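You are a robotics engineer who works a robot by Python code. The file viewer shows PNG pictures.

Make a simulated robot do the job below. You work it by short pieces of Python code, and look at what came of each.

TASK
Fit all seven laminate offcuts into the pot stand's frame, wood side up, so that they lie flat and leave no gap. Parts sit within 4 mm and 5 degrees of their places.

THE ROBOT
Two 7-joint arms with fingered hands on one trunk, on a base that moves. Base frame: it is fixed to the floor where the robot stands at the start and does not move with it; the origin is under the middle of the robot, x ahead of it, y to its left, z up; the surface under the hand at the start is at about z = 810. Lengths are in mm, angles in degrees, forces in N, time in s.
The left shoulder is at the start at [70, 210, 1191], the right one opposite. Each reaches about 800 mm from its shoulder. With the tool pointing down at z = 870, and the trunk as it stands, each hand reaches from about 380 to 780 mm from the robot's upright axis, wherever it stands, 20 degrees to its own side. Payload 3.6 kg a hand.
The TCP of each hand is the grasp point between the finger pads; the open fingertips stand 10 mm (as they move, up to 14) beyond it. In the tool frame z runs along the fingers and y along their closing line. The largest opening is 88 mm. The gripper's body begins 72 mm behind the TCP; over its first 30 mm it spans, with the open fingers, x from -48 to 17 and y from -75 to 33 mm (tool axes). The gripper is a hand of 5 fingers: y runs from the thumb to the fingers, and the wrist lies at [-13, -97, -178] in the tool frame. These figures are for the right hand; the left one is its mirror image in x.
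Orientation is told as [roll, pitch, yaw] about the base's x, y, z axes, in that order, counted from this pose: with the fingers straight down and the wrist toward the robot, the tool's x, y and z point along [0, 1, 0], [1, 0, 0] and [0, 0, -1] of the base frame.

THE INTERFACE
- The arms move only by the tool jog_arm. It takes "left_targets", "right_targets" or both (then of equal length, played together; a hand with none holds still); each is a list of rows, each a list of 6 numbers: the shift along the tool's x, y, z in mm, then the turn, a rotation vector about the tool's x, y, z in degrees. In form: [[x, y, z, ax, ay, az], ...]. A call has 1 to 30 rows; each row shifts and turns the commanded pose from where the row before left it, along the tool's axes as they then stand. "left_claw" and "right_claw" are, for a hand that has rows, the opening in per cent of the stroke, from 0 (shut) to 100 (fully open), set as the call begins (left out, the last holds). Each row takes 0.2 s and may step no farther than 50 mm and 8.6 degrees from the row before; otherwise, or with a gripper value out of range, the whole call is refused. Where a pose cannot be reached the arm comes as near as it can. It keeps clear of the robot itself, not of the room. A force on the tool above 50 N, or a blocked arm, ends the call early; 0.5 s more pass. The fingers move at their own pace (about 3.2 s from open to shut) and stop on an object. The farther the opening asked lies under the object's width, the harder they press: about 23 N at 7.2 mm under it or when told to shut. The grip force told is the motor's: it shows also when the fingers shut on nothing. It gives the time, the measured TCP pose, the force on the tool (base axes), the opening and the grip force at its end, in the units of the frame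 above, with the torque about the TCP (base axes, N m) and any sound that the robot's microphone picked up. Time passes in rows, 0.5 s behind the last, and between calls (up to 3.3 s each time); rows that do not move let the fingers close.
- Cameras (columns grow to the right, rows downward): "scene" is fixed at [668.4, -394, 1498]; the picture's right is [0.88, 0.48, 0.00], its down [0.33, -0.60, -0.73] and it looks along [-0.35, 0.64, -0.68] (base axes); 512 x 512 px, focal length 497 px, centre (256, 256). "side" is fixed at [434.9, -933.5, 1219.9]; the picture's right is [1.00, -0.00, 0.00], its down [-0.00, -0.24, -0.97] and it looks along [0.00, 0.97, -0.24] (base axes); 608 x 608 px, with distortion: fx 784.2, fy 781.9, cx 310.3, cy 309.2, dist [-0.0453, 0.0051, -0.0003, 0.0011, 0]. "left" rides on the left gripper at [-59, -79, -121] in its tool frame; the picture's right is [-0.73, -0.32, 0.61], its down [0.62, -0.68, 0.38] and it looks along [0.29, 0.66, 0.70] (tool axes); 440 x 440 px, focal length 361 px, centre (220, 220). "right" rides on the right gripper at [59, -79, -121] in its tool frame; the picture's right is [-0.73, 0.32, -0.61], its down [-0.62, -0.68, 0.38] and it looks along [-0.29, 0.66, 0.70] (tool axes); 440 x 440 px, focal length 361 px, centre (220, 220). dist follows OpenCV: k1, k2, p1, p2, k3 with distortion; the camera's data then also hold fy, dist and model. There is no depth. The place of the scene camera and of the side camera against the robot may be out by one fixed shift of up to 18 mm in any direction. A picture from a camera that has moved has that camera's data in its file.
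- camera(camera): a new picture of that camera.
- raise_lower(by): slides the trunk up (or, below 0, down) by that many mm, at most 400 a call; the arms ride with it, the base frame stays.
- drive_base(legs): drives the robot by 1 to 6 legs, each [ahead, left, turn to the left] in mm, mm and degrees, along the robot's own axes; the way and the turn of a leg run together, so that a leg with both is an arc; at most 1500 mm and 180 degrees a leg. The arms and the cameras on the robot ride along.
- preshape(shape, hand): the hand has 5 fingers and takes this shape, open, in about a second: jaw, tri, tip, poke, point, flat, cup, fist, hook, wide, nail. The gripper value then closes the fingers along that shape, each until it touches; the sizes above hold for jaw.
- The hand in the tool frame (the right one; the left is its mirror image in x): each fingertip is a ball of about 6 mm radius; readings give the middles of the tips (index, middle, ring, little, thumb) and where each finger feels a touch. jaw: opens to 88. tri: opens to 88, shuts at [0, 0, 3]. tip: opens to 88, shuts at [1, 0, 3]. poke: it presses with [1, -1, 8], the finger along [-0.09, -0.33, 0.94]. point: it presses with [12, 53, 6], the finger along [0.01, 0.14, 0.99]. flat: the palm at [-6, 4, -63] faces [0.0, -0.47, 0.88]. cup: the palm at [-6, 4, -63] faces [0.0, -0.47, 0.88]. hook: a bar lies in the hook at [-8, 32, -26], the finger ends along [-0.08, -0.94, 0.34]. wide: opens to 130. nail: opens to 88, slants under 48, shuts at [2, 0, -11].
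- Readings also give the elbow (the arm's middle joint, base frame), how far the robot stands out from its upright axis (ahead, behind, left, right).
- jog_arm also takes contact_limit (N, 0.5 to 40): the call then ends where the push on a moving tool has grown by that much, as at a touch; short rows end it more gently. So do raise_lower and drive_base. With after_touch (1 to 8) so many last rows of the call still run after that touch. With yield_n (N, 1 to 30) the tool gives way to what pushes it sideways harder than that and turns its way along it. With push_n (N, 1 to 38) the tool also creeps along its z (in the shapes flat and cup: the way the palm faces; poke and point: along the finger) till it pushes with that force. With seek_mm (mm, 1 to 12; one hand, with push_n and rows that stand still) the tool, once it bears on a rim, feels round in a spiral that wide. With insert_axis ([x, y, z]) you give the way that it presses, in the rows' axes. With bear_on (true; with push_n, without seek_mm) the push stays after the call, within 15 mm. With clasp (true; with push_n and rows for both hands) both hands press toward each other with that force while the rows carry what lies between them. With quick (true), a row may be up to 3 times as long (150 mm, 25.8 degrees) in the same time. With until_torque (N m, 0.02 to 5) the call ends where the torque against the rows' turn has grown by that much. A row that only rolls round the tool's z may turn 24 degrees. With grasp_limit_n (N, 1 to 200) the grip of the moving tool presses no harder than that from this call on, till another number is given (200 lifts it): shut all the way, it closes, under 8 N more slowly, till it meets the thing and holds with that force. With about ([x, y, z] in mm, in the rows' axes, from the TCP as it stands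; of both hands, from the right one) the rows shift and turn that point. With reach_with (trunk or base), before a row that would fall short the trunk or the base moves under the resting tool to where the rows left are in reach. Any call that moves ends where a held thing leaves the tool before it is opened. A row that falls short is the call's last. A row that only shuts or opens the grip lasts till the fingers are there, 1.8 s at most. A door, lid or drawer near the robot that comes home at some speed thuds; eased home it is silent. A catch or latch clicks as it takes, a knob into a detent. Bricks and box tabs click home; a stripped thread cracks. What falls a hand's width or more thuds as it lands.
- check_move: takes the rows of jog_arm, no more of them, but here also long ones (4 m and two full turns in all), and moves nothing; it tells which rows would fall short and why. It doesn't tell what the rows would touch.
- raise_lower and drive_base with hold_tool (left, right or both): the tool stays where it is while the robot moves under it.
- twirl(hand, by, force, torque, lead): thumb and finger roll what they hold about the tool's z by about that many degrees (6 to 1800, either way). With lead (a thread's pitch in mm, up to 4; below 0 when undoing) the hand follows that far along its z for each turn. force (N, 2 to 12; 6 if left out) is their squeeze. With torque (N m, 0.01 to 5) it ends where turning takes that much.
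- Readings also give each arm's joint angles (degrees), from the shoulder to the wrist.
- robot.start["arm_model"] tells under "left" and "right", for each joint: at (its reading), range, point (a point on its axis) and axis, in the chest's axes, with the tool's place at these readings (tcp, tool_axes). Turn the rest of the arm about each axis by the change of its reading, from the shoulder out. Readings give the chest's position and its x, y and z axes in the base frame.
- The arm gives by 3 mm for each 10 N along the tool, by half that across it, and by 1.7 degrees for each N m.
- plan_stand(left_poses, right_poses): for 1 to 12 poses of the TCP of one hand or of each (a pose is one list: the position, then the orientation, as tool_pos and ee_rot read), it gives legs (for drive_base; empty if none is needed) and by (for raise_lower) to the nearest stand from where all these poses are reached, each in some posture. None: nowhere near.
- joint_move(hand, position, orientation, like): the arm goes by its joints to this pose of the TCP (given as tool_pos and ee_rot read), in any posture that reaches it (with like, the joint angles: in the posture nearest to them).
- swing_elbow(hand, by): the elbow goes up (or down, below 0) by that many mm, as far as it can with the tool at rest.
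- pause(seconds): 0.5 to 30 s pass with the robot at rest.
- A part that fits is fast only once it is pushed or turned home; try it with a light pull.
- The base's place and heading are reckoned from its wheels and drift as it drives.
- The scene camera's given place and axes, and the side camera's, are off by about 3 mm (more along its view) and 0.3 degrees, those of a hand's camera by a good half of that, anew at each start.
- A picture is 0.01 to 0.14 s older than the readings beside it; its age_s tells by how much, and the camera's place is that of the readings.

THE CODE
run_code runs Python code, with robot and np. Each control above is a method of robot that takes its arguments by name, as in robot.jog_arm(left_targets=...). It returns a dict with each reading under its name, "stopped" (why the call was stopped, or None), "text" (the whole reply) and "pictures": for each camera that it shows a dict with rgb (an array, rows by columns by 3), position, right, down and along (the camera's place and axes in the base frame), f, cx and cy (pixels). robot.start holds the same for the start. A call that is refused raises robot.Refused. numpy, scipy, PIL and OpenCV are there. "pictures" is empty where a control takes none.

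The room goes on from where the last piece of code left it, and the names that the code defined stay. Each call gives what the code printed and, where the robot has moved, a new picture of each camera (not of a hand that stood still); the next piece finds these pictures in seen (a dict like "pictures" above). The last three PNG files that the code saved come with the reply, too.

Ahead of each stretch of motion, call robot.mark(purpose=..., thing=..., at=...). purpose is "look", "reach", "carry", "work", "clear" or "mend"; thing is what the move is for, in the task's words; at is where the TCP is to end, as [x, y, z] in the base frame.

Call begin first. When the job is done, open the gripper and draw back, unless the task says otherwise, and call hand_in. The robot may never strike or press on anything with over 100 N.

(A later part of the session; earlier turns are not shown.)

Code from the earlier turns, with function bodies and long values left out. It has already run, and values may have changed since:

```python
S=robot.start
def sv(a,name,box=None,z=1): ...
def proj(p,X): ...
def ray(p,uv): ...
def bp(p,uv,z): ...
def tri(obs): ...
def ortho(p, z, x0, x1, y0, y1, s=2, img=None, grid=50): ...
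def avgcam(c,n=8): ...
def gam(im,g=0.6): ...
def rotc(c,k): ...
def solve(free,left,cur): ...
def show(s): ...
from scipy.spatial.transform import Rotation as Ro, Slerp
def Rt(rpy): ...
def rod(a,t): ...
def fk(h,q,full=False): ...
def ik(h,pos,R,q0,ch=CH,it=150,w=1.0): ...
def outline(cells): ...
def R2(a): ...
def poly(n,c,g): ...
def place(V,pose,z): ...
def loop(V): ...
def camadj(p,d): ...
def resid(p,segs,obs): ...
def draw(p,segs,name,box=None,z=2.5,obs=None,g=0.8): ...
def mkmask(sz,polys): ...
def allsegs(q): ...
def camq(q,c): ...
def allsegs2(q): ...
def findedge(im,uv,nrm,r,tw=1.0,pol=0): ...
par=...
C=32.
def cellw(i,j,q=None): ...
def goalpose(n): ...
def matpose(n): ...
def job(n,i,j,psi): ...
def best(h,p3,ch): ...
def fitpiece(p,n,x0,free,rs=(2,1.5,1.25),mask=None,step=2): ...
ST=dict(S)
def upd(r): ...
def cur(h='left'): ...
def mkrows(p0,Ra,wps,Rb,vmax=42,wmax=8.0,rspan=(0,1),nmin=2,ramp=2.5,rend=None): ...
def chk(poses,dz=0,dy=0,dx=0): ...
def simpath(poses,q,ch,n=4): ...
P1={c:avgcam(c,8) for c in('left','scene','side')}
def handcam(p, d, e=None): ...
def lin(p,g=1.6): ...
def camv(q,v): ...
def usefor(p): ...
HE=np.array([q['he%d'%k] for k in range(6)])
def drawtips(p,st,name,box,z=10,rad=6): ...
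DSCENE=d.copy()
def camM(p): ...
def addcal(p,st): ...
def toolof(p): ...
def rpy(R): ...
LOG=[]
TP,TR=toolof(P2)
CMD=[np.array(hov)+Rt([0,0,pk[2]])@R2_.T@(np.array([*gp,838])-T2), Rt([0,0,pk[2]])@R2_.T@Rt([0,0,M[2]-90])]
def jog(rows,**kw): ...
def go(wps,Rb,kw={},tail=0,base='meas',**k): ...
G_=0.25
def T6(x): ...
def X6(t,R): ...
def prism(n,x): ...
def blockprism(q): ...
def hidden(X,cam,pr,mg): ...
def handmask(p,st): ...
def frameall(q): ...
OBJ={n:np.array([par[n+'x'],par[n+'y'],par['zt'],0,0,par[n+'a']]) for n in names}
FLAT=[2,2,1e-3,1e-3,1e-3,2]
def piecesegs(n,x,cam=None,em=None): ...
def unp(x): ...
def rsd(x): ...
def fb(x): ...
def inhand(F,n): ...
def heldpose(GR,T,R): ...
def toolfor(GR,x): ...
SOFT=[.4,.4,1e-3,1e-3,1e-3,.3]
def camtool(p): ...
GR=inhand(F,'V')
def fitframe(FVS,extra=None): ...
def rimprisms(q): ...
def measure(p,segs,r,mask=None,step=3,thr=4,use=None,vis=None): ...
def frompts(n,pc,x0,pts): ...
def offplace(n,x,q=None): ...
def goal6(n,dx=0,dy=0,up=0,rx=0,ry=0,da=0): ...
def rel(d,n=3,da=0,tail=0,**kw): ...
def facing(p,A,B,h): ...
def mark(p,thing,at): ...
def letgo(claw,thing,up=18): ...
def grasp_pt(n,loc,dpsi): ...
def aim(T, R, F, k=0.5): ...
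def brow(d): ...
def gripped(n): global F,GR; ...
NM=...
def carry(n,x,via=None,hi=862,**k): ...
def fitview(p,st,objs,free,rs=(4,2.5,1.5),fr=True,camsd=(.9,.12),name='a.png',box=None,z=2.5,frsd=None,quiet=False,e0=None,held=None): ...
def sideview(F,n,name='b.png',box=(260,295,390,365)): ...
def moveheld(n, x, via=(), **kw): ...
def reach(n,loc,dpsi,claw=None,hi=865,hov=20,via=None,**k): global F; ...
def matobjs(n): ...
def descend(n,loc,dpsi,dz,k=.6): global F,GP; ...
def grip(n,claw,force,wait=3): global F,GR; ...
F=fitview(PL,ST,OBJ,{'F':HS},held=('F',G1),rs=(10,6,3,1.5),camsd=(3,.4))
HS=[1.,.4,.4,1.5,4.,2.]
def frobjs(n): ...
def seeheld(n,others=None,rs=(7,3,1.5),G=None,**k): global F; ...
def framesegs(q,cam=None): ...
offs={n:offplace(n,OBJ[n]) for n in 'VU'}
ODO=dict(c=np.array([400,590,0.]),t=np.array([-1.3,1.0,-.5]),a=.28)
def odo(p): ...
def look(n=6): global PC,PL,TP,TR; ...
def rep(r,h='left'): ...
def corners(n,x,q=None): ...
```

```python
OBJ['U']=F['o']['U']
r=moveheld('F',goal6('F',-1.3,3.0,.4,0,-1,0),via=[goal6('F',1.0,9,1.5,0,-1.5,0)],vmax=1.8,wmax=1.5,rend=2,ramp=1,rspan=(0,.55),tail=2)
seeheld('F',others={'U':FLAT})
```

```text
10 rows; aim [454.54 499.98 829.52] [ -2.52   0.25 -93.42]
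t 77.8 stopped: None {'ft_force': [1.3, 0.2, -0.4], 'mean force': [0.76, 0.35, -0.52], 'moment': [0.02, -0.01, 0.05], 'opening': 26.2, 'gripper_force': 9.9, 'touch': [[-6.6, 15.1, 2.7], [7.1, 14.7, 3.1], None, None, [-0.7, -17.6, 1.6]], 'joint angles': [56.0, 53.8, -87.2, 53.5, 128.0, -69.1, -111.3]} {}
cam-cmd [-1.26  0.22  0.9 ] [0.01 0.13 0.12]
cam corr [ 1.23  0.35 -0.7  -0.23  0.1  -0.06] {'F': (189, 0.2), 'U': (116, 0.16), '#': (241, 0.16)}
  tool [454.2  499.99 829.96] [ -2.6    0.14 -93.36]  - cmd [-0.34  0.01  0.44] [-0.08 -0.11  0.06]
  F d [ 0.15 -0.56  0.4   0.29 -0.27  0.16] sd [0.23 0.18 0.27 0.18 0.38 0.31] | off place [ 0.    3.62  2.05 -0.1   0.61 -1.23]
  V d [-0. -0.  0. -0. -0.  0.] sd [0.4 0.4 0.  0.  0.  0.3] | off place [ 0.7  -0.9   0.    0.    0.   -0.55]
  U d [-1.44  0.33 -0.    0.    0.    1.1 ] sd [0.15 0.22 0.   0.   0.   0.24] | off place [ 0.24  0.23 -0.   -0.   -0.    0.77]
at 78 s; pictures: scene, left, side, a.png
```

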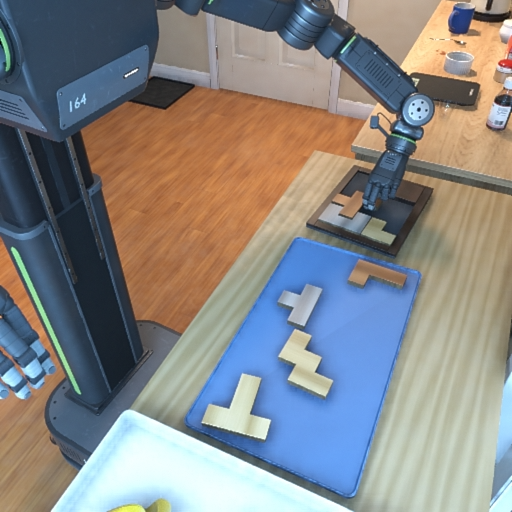

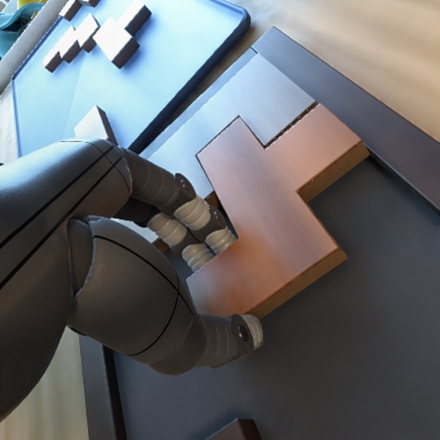

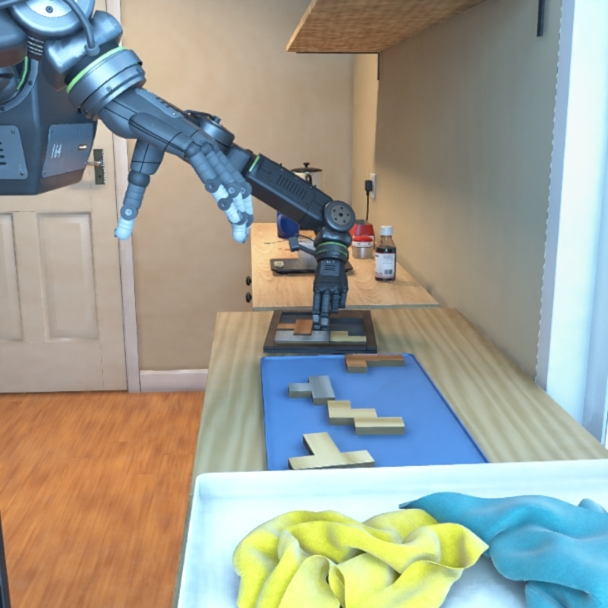

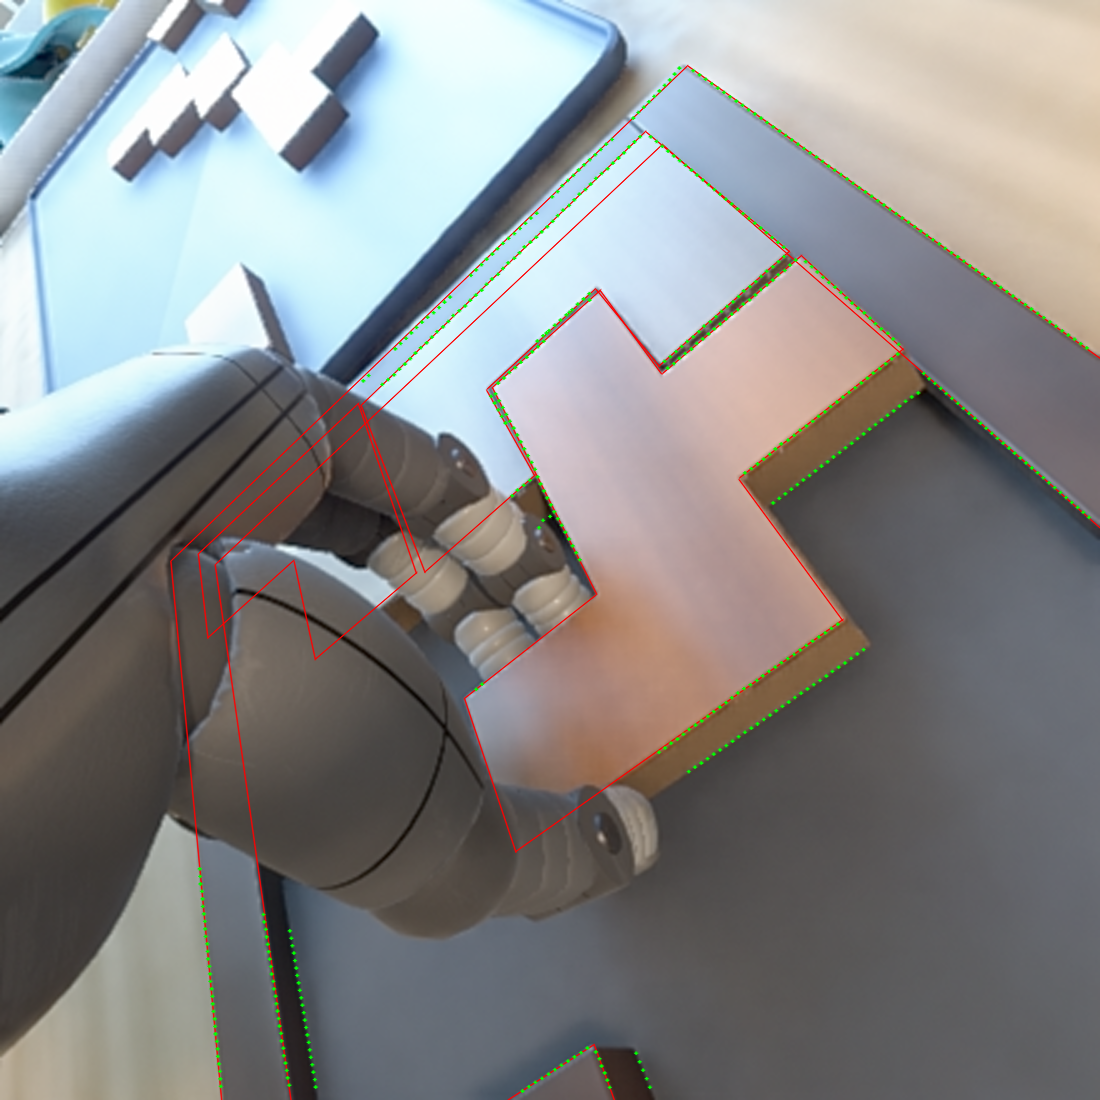

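```python
OBJ['U']=F['o']['U']
mark('clear',NM['F'],CMD[0]+[0,0,24])
r=jog([brow([-.3,-.3,-1.0]),[0.]*6,[0.]*6]+[brow([0,0,d]) for d in(4,9,12)],left_claw=44)
OBJ['F']=goal6('F',0,3,0,0,0,-1)
def seeflat(free,**k):
    global F
    o={m:OBJ[m] for m in OBJ if OBJ[m][1]>350}
    F=fitview(PL,ST,o,{**{m:SOFT for m in o},**free},camsd=(1.3,.2),**{'rs':(6,3,1.5),**k})
seeflat({'F':FLAT,'U':FLAT}); sideview(F,'F','c.png')
```

```text
t 79.6 stopped: None {'ft_force': [-0.6, 1.0, 0.6], 'moment': [0.0, 0.02, 0.01], 'opening': 38.0, 'gripper_force': 0.1, 'joint angles': [57.9, 57.2, -86.6, 58.9, 126.6, -69.8, -107.9]} {}
cam-cmd [-1.08  1.25  1.83] [-0.02  0.09  0.01]
cam corr [ 0.59  0.2  -0.43 -0.03  0.11  0.08] {'V': (2, 0.4), 'F': (209, 0.12), 'U': (116, 0.12), '#': (185, 0.28)}
  tool [453.64 501.14 854.86] [ -2.64   0.31 -93.32]  - cmd [-0.6   1.46  1.35] [-0.13  0.06  0.09]
  V d [ 0.01  0.2  -0.    0.    0.   -0.06] sd [0.4  0.33 0.   0.   0.   0.29] | off place [ 0.68 -0.68 -0.   -0.   -0.   -0.61]
  F d [-0.28  0.51 -0.   -0.   -0.    0.21] sd [0.13 0.21 0.   0.   0.   0.16] | off place [-0.2   3.61 -0.   -0.    0.   -0.79]
  U d [-0.28 -0.03 -0.   -0.    0.    0.13] sd [0.17 0.22 0.   0.   0.   0.24] | off place [ 0.    0.13 -0.   -0.   -0.    0.9 ]
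at 80 s; pictures: scene, left, side, a.png, c.png
```

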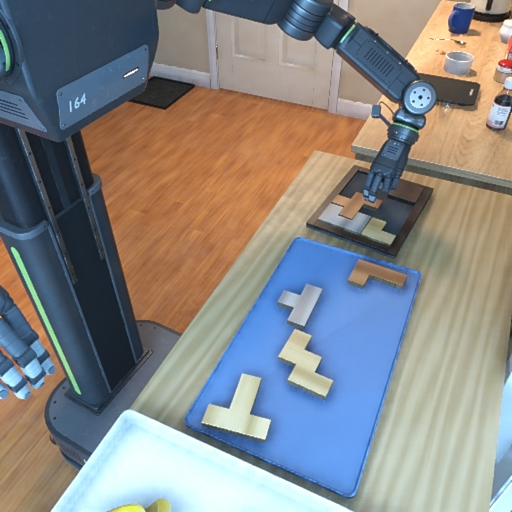

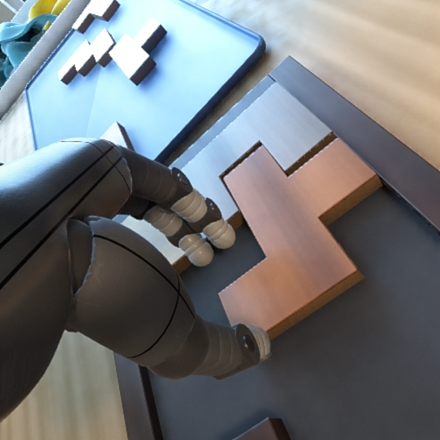

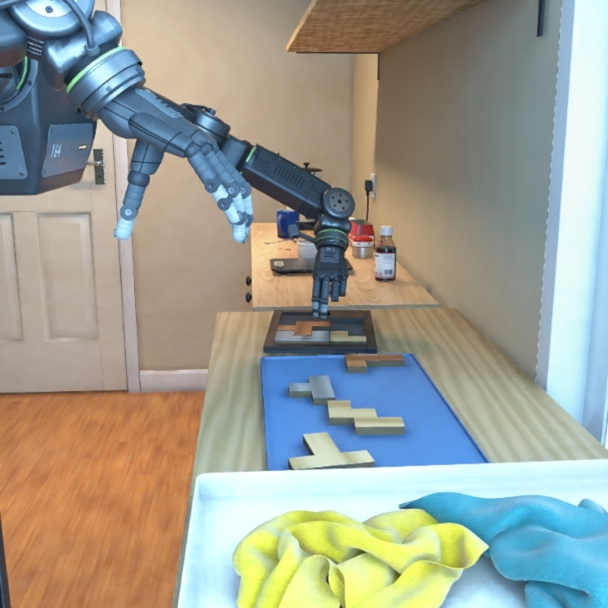

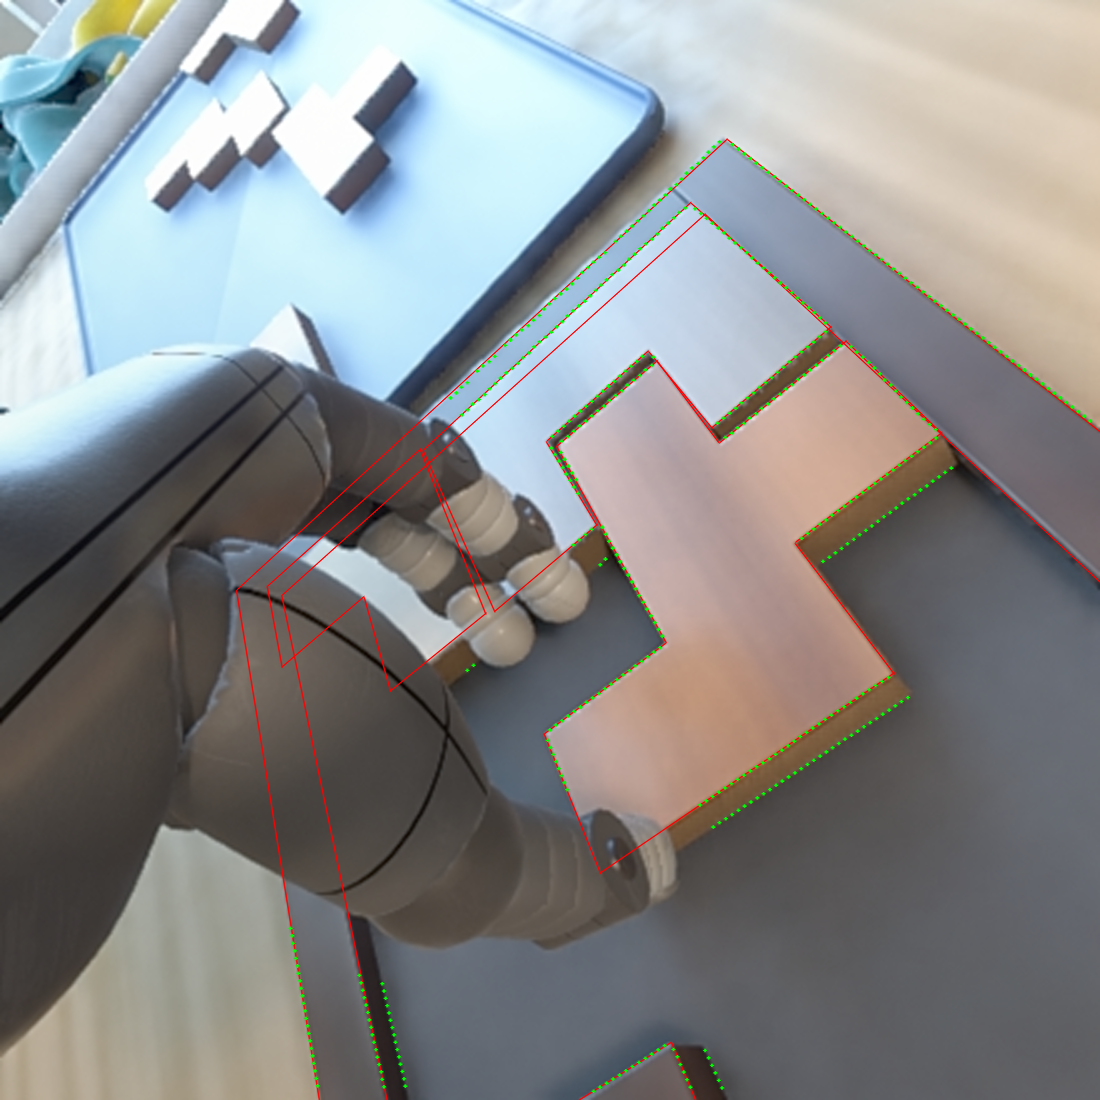

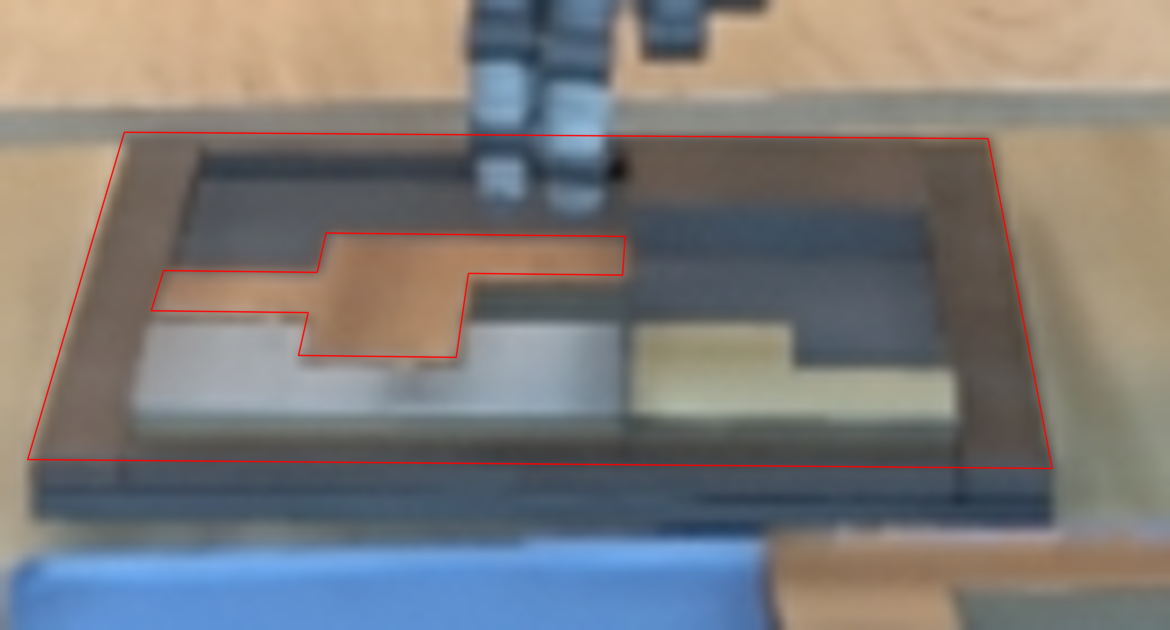

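```python
OBJ['U']=F['o']['U']; OBJ['F']=F['o']['F']
def chk(poses,dz=0,dy=0,dx=0):
    p,R=CMD; rows=[]
    for q in poses:
        p2=np.array([q[0]-dx,q[1]-dy,q[2]-dz]); Rn=Rt([0,0,q[3]])
        rows.append([float(x) for x in np.r_[R.T@(p2-p),np.degrees(Ro.from_matrix(R.T@Rn).as_rotvec())]]); p,R=p2,Rn
    return robot.check_move(left_targets=rows)['text'].split('\n')[0]
gp,Rg=grasp_pt('T',(58,0),-90); print(gp,rpy(Rg))
for dz in(0,-20,-40):
    print(dz,chk([(*gp[:2],870,-77),(*gp[:2],822,-77),(*gp[:2],865,-77),(519,490,865,-2),(519,490,830,-2),(519,490,865,-2),(432,158,865,4),(432,158,822,4),(432,158,865,4),(488,512,865,88),(488,512,836,88)],dz))
pc=camadj(P1['scene'],DSCENE); print('tray rim near T',bp(pc,(262,459),815),bp(pc,(300,474),815))
```

```text
[479.92975183 -87.2630255  824.78612242] [  0.           0.         -77.02367416]
0 every row is in reach
-20 every row is in reach
-40 every row is in reach
tray rim near T [ 511.48686368 -120.32872142  815.        ] [ 566.34053479 -113.80276524  815.        ]
at 80 s; pictures: scene, side
```

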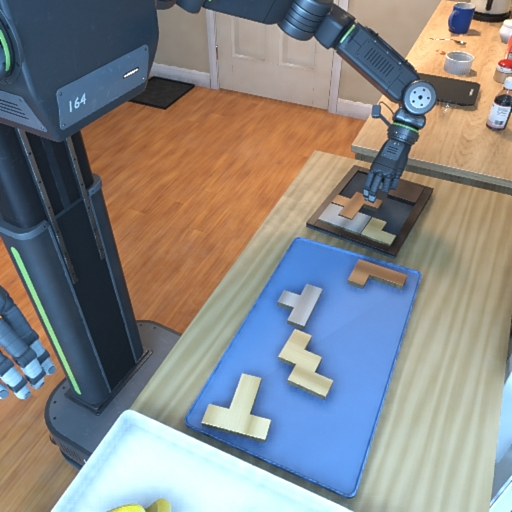

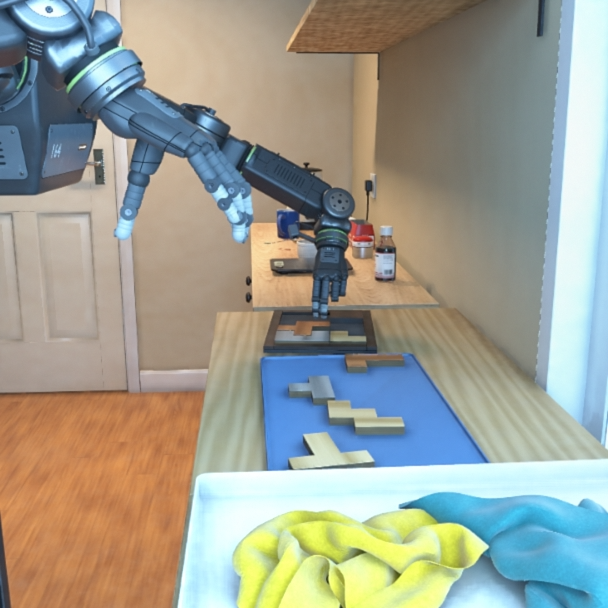

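```python
r=reach('T',(58.5,0),-90,claw=42,hi=868,hov=24)
print(ST['right_tool_pos'])
```

```text
16 every row is in reach
t 84.1 stopped: None {'ft_force': [0.2, 0.0, -0.2], 'moment': [-0.01, 0.01, -0.01], 'opening': 36.1, 'gripper_force': 0.1, 'joint angles': [60.1, -11.5, -93.1, 45.6, 81.8, -37.3, -25.0]} {}
cam-cmd [ 1.08  1.79 -0.41] [-0.26  0.11 -0.02]
cam corr [-0.16  0.05  0.38 -0.01 -0.04 -0.  ] {'T': (248, 0.09)}
  tool [481.42 -85.35 848.83] [ -0.22   0.09 -77.05]  - cmd [1.01 1.8  0.04] [-0.22  0.09 -0.03]
  T d [ 3.14 -0.89 -0.    0.    0.    0.2 ] sd [0.93 0.93 0.   0.   0.   0.15] [ 426.55 -101.18  824.79    0.      0.     13.18]
[322.2, -270.2, 1116.7]
at 84 s; pictures: scene, left, side, a.png
```

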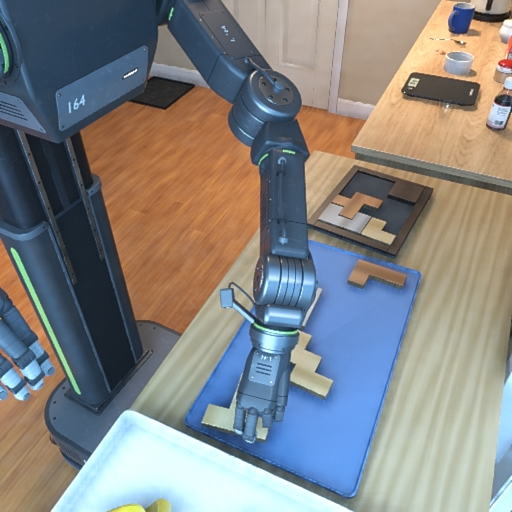

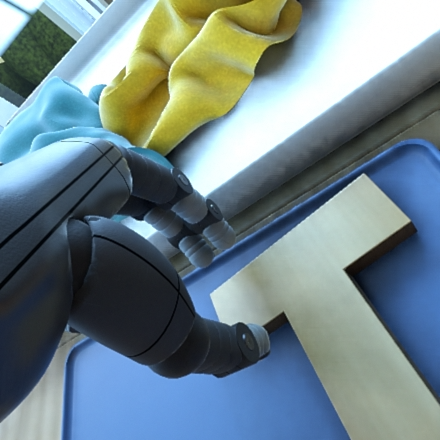

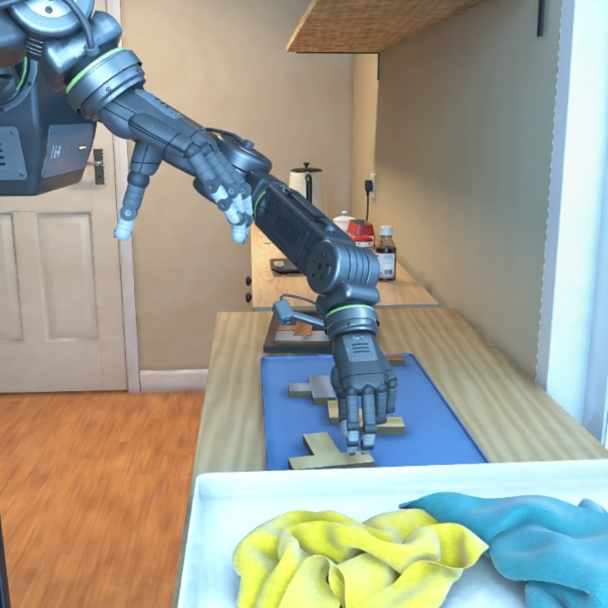

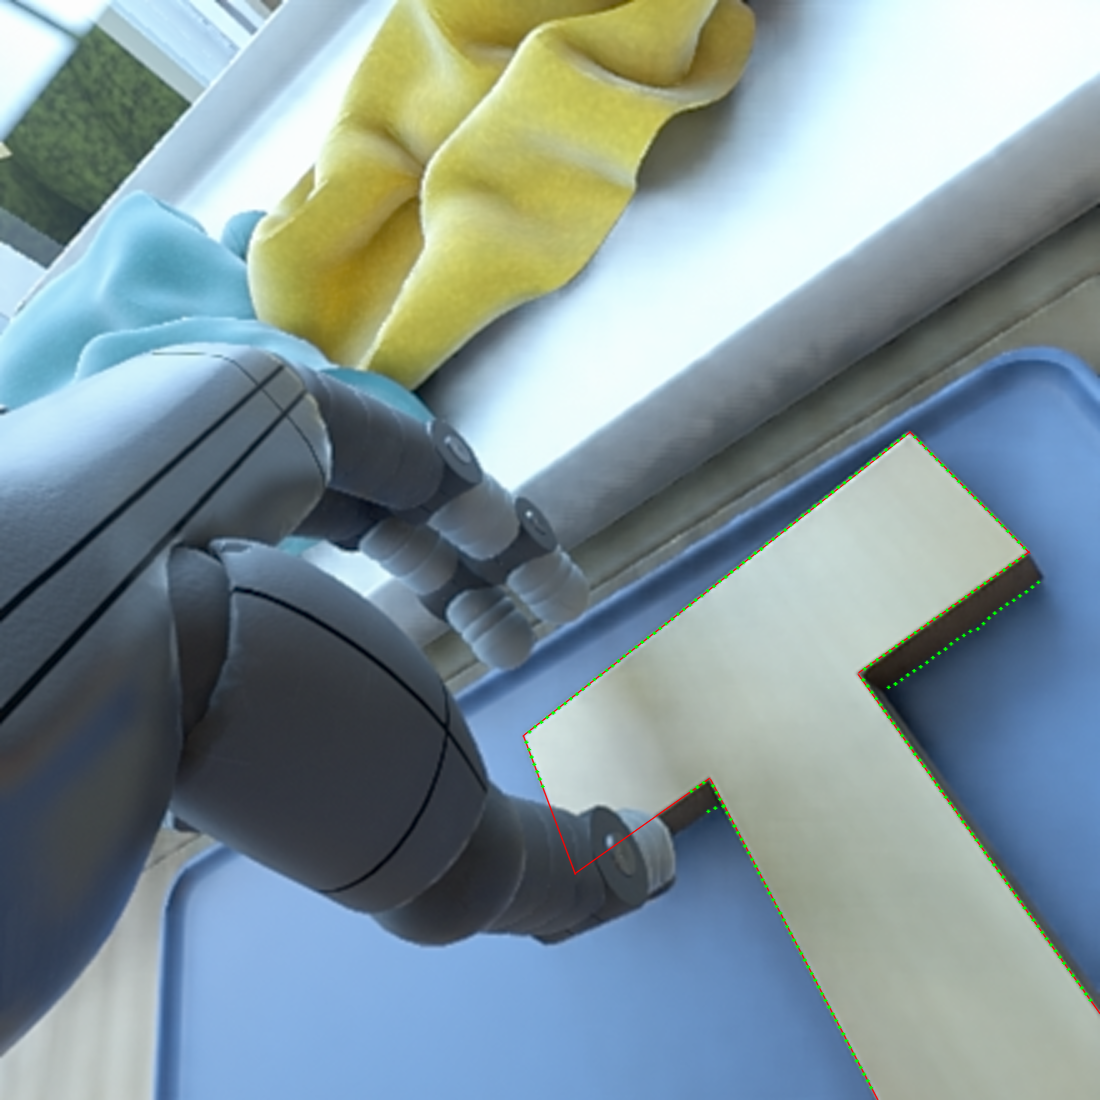

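```python
def descend(n,loc,dpsi,dz,k=.6,claw=None):
    global F,GP
    gp,Rg=grasp_pt(n,loc,dpsi); GP=gp+[0,0,dz]; T,R=aim(GP,Rg,F,k)
    r=go([T],R,{} if claw is None else dict(left_claw=claw),base='cmd',vmax=8,ramp=1.5,rend=3)
    F=fitview(PL,ST,matobjs(n),{n:SOFT},fr=False,rs=(8,3,1.5),camsd=(1.3,.2)); print('miss',(GP-F['tool'][0]).round(2))
    assert not r['stopped'] and 'left_touch' not in r and np.abs(GP-F['tool'][0]).max()<2.5
def grip(n,claw,force,wait=3):
    global F,GR
    r=jog([brow((GP-F['tool'][0])*.8)]+[[0.]*6]*wait,left_claw=claw,grasp_limit_n=force)
    F=fitview(PL,ST,matobjs(n),{n:FLAT},fr=False,rs=(8,3,1.5),camsd=(1.3,.2)); OBJ[n]=F['o'][n]; GR=inhand(F,n); print('in hand',X6(*GR).round(2))
    fitview(PL,ST,matobjs(n),{n:HS},fr=False,name=None,e0=F['e'],held=(n,GR))
descend('T',(58.5,0),-90,-.6,claw=45)
grip('T',22,11)
```

```text
5 rows; aim [482.9  -88.93 824.16] [  0.13  -0.06 -76.8 ]
t 85.5 stopped: None {'ft_force': [0.2, 0.7, 0.3], 'moment': [-0.02, -0.02, -0.02], 'opening': 38.1, 'gripper_force': 0.1, 'touch': [[-10.8, 31.2, 4.9], None, None, None, None], 'joint angles': [56.5, -16.2, -90.5, 34.9, 84.8, -36.3, -34.8]} {}
cam-cmd [ 1.09  1.9  -0.55] [-0.36  0.17 -0.24]
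cam corr [-1.28 -1.43  0.07 -0.04  0.03 -0.07] {'T': (288, 0.12)}
  tool [482.57 -88.62 823.69] [ -0.26   0.09 -77.11]  - cmd [-0.33  0.31 -0.47] [-0.39  0.14 -0.31]
  T d [ 0.12  0.14 -0.   -0.    0.    0.04] sd [0.38 0.38 0.   0.   0.   0.18] [ 426.67 -101.05  824.79    0.      0.     13.22]
miss [0.93 0.78 0.5 ]
Traceback (most recent call last):
  File "code55", line 13, in <module>
    descend('T',(58.5,0),-90,-.6,claw=45)
    ~~~~~~~^^^^^^^^^^^^^^^^^^^^^^^^^^^^^^
  File "code55", line 7, in descend
    assert not r['stopped'] and 'left_touch' not in r and np.abs(GP-F['tool'][0]).max()<2.5
           ^^^^^^^^^^^^^^^^^^^^^^^^^^^^^^^^^^^^^^^^^^^^^^^^^^^^^^^^^^^^^^^^^^^^^^^^^^^^^^^^
AssertionError
at 86 s; pictures: scene, left, side, a.png
```

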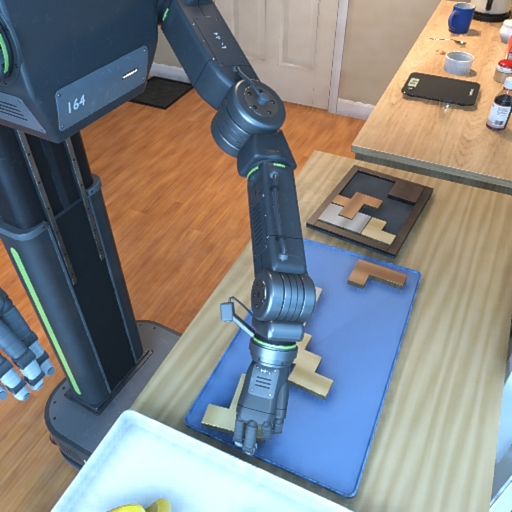

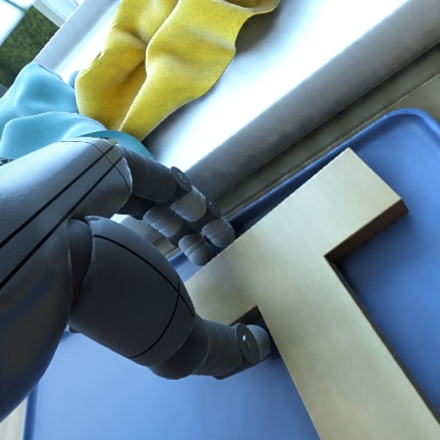

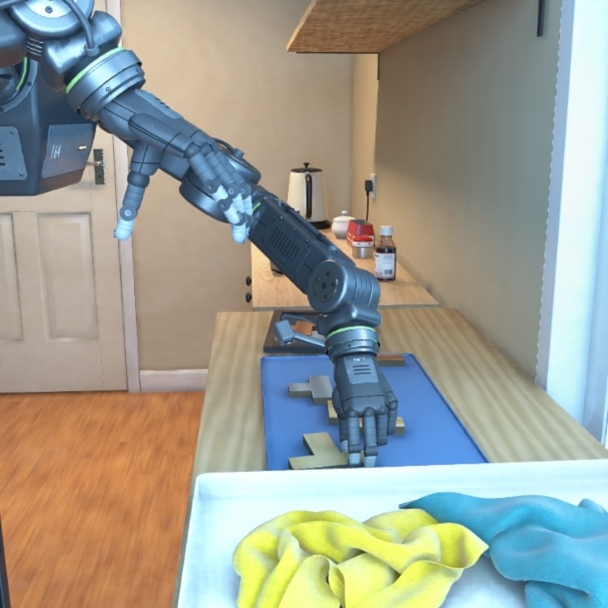

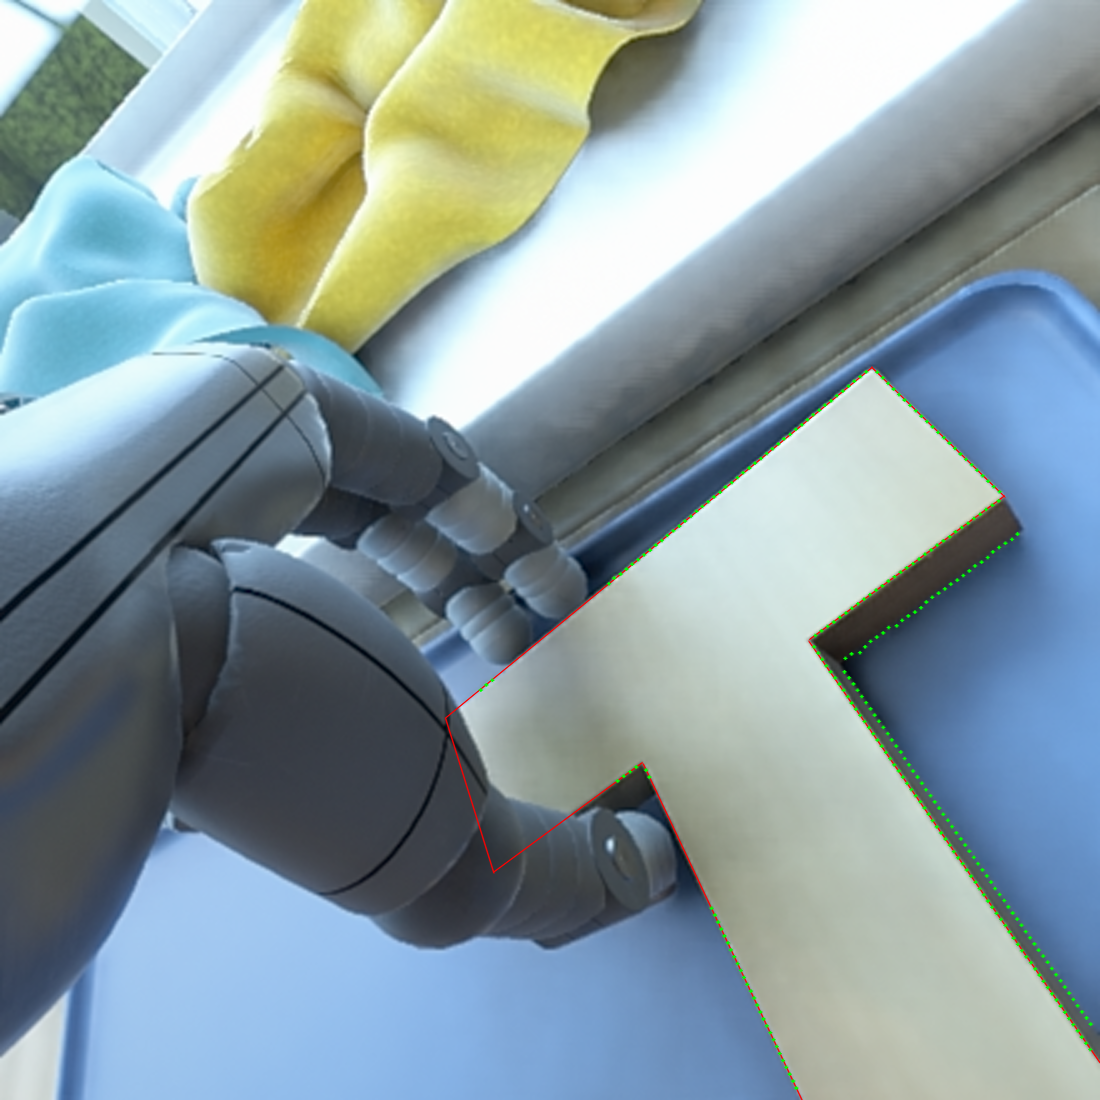

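```python
grip('T',22,12)
assert ST['left_gripper_force']>8 and sum(t is not None for t in ST['left_touch'])==3 and GR[0][2]<0.2
r=carry('T',goal6('T',3,1.8,28),hi=872,vmax=36,ramp=3,rend=4)
seeheld('T',G=GR,rs=(14,7,3,1.5)); sideview(F,'T','c.png',(260,285,390,365))
```

```text
t 86.9 stopped: None {'ft_force': [-0.8, -0.2, 0.5], 'mean force': [0.25, 0.0, -0.08], 'moment': [-0.05, -0.02, -0.02], 'opening': 24.8, 'gripper_force': 12.2, 'touch': [[-7.4, 14.7, 3.2], [7.4, 14.4, 2.7], None, None, [0.6, -15.9, 3.2]], 'joint angles': [56.6, -16.3, -90.4, 34.6, 85.0, -36.4, -35.0]} {}
cam-cmd [-0.47  0.76 -0.08] [-0.36  0.12 -0.18]
cam corr [ 0.01 -0.59 -0.8  -0.11  0.12  0.01] {'T': (291, 0.15)}
  tool [482.94 -88.36 823.64] [ -0.37  -0.02 -76.98]  - cmd [-0.71 -0.06 -0.92] [-0.5   0.04 -0.17]
  T d [-0.02  1.39  0.    0.   -0.   -1.31] sd [1.13 1.13 0.   0.   0.   0.23] [426.53 -99.79 824.79   0.    -0.    11.87]
in hand [ -57.54   -1.58   -0.77 -179.98    0.37    1.16]
cam corr [ 0. -0. -0. -0.  0.  0.] {'T': (290, 0.1)}
  tool [483.18 -87.55 824.48] [ -0.23   0.07 -76.99]  - cmd [-0.47  0.76 -0.08] [-0.36  0.12 -0.18]
  T d [-0.01  0.08 -0.1   0.17  0.32 -0.02] sd [0.07 0.21 0.24 0.27 0.3  0.11] [426.76 -99.09 825.27   0.26  -0.46  11.88]
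22 every row is in reach
t 92.7 stopped: None {'ft_force': [-0.4, -0.4, -0.6], 'moment': [-0.02, -0.01, 0.0], 'opening': 23.7, 'gripper_force': 11.7, 'touch': [[-7.4, 14.8, 3.4], [7.0, 14.8, 2.8], None, None, [-0.9, -15.7, 4.0]], 'joint angles': [48.5, 64.1, -79.3, 88.9, 41.8, -32.5, 47.3]} {}
cam-cmd [ 0.15 -2.86 -0.69] [ 0.32 -0.07 -0.12]
cam corr [ 0.14  0.85  0.77  0.06  0.09 -0.25] {'V': (92, 0.1), 'F': (13, 0.06), 'T': (284, 0.17), 'U': (9, 0.1), '#': (81, 0.19)}
  tool [522.51 488.04 855.98] [ 0.01  0.   -1.17]  - cmd [ 0.36 -2.24  0.02] [ 0.38  0.02 -0.38]
  T d [ 0.05 -0.13  0.28 -0.79 -1.31  0.57] sd [0.07 0.23 0.26 0.29 0.32 0.12] | off place [ 3.26 -0.99 26.75  2.62 -0.12  0.36]
  V d [-0.16  0.21 -0.   -0.   -0.   -0.2 ] sd [0.15 0.23 0.   0.   0.   0.15] | off place [ 0.46 -0.62 -0.    0.    0.   -0.75]
  F d [ 0.02 -0.    0.    0.   -0.    0.  ] sd [0.19 0.4  0.   0.   0.   0.29] | off place [-0.18  3.62 -0.   -0.    0.   -0.79]
  U d [-0.46  0.01 -0.    0.   -0.    0.02] sd [0.18 0.4  0.   0.   0.   0.29] | off place [-0.45  0.11 -0.   -0.   -0.    0.92]
at 93 s; pictures: scene, left, side, a.png, c.png
```

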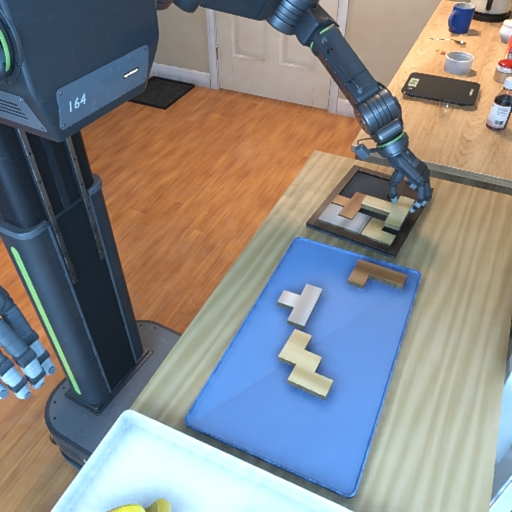

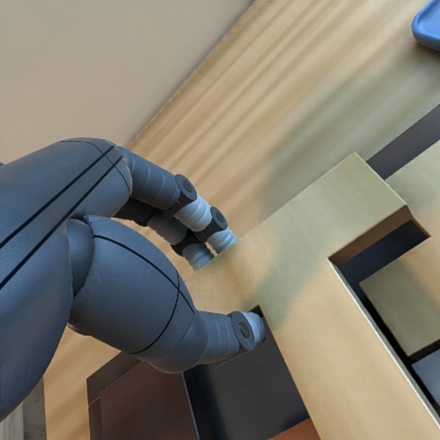

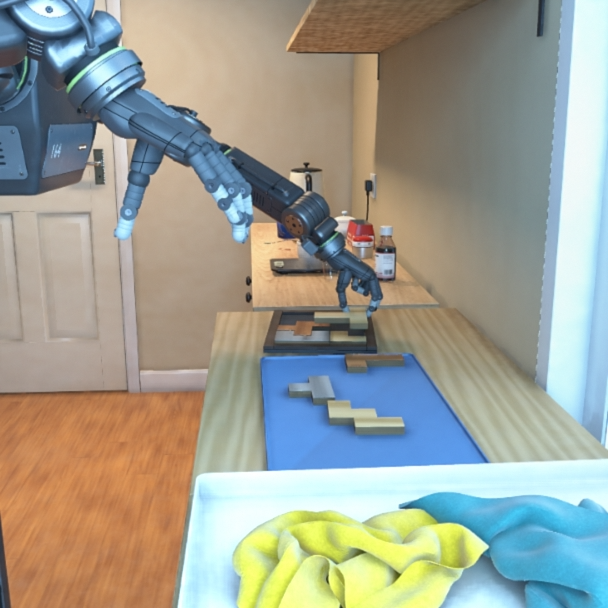

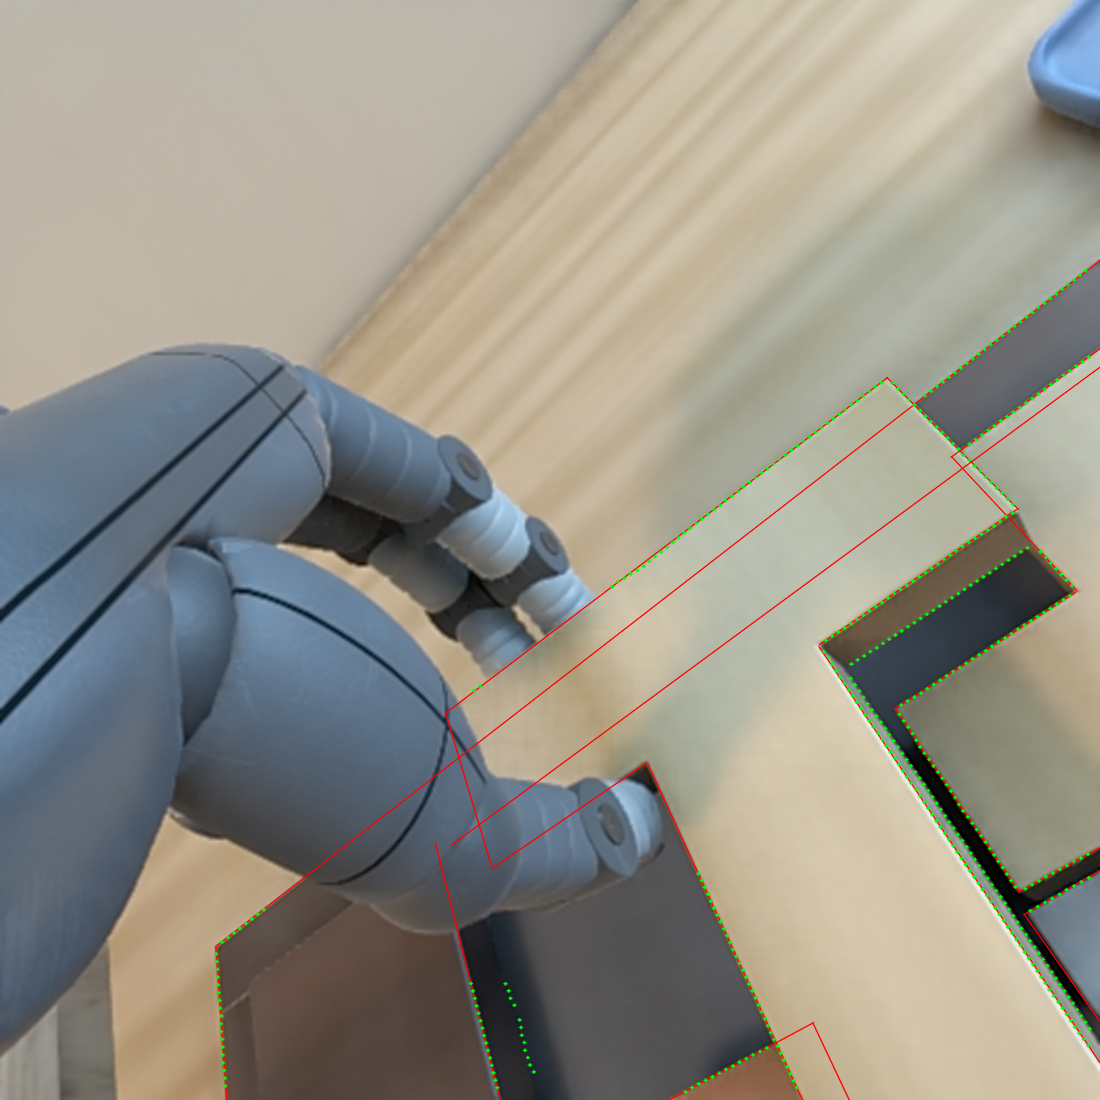

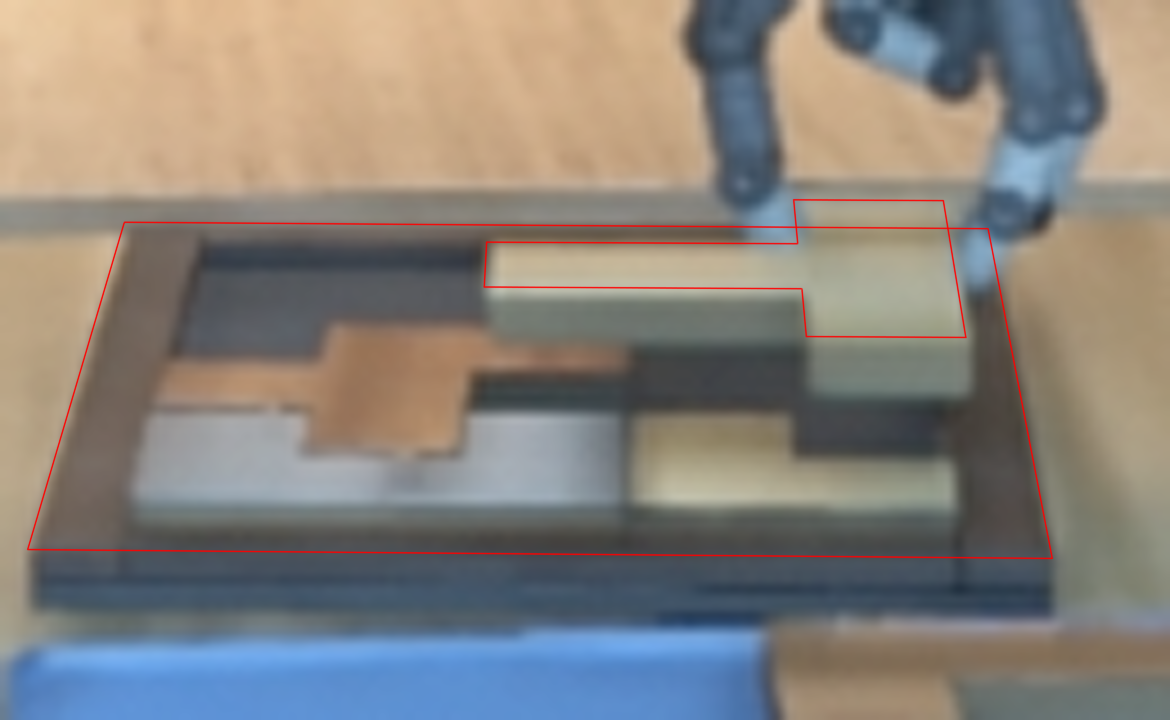

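```python
ODO['a']=.1
r=moveheld('T',goal6('T',2.8,2.0,14.3,.3,0,0),vmax=6,rend=3,ramp=1.5,rspan=(0,.7))
seeheld('T')
```

```text
4 rows; aim [521.95 493.14 842.44] [-2.69  0.04 -1.16]
t 93.8 stopped: None {'ft_force': [0.8, 0.3, -0.9], 'moment': [0.02, 0.0, -0.04], 'opening': 23.7, 'gripper_force': 11.3, 'touch': [[-6.7, 15.5, 2.7], [6.5, 14.8, 3.2], None, None, [-0.6, -15.8, 2.6]], 'joint angles': [47.9, 63.3, -80.1, 85.4, 46.1, -28.3, 44.3]} {}
cam-cmd [-0.23 -1.76  0.96] [ 0.25  0.18 -0.07]
cam corr [ 0.24 -0.51 -0.72 -0.02  0.03 -0.1 ] {'V': (119, 0.1), 'F': (19, 0.08), 'T': (227, 0.12), 'U': (26, 0.1), '#': (95, 0.16)}
  tool [521.98 490.69 842.63] [-2.46  0.25 -1.33]  - cmd [ 0.03 -2.45  0.18] [ 0.23  0.21 -0.17]
  T d [ 0.03  0.01  0.21 -0.76 -1.24  0.65] sd [0.08 0.23 0.25 0.29 0.32 0.12] | off place [ 2.66  1.7  14.65  0.38  0.22  0.09]
  V d [-0.22  0.12 -0.   -0.   -0.   -0.2 ] sd [0.15 0.21 0.   0.   0.   0.13] | off place [ 0.4  -0.71 -0.    0.    0.   -0.75]
  F d [ 0.06 -0.    0.    0.    0.   -0.03] sd [0.18 0.4  0.   0.   0.   0.27] | off place [-0.16  3.6  -0.   -0.    0.   -0.82]
  U d [-0.56 -0.33 -0.    0.   -0.   -0.06] sd [0.17 0.2  0.   0.   0.   0.28] | off place [-0.56 -0.19 -0.   -0.   -0.    0.84]
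at 94 s; pictures: scene, left, side, a.png
```

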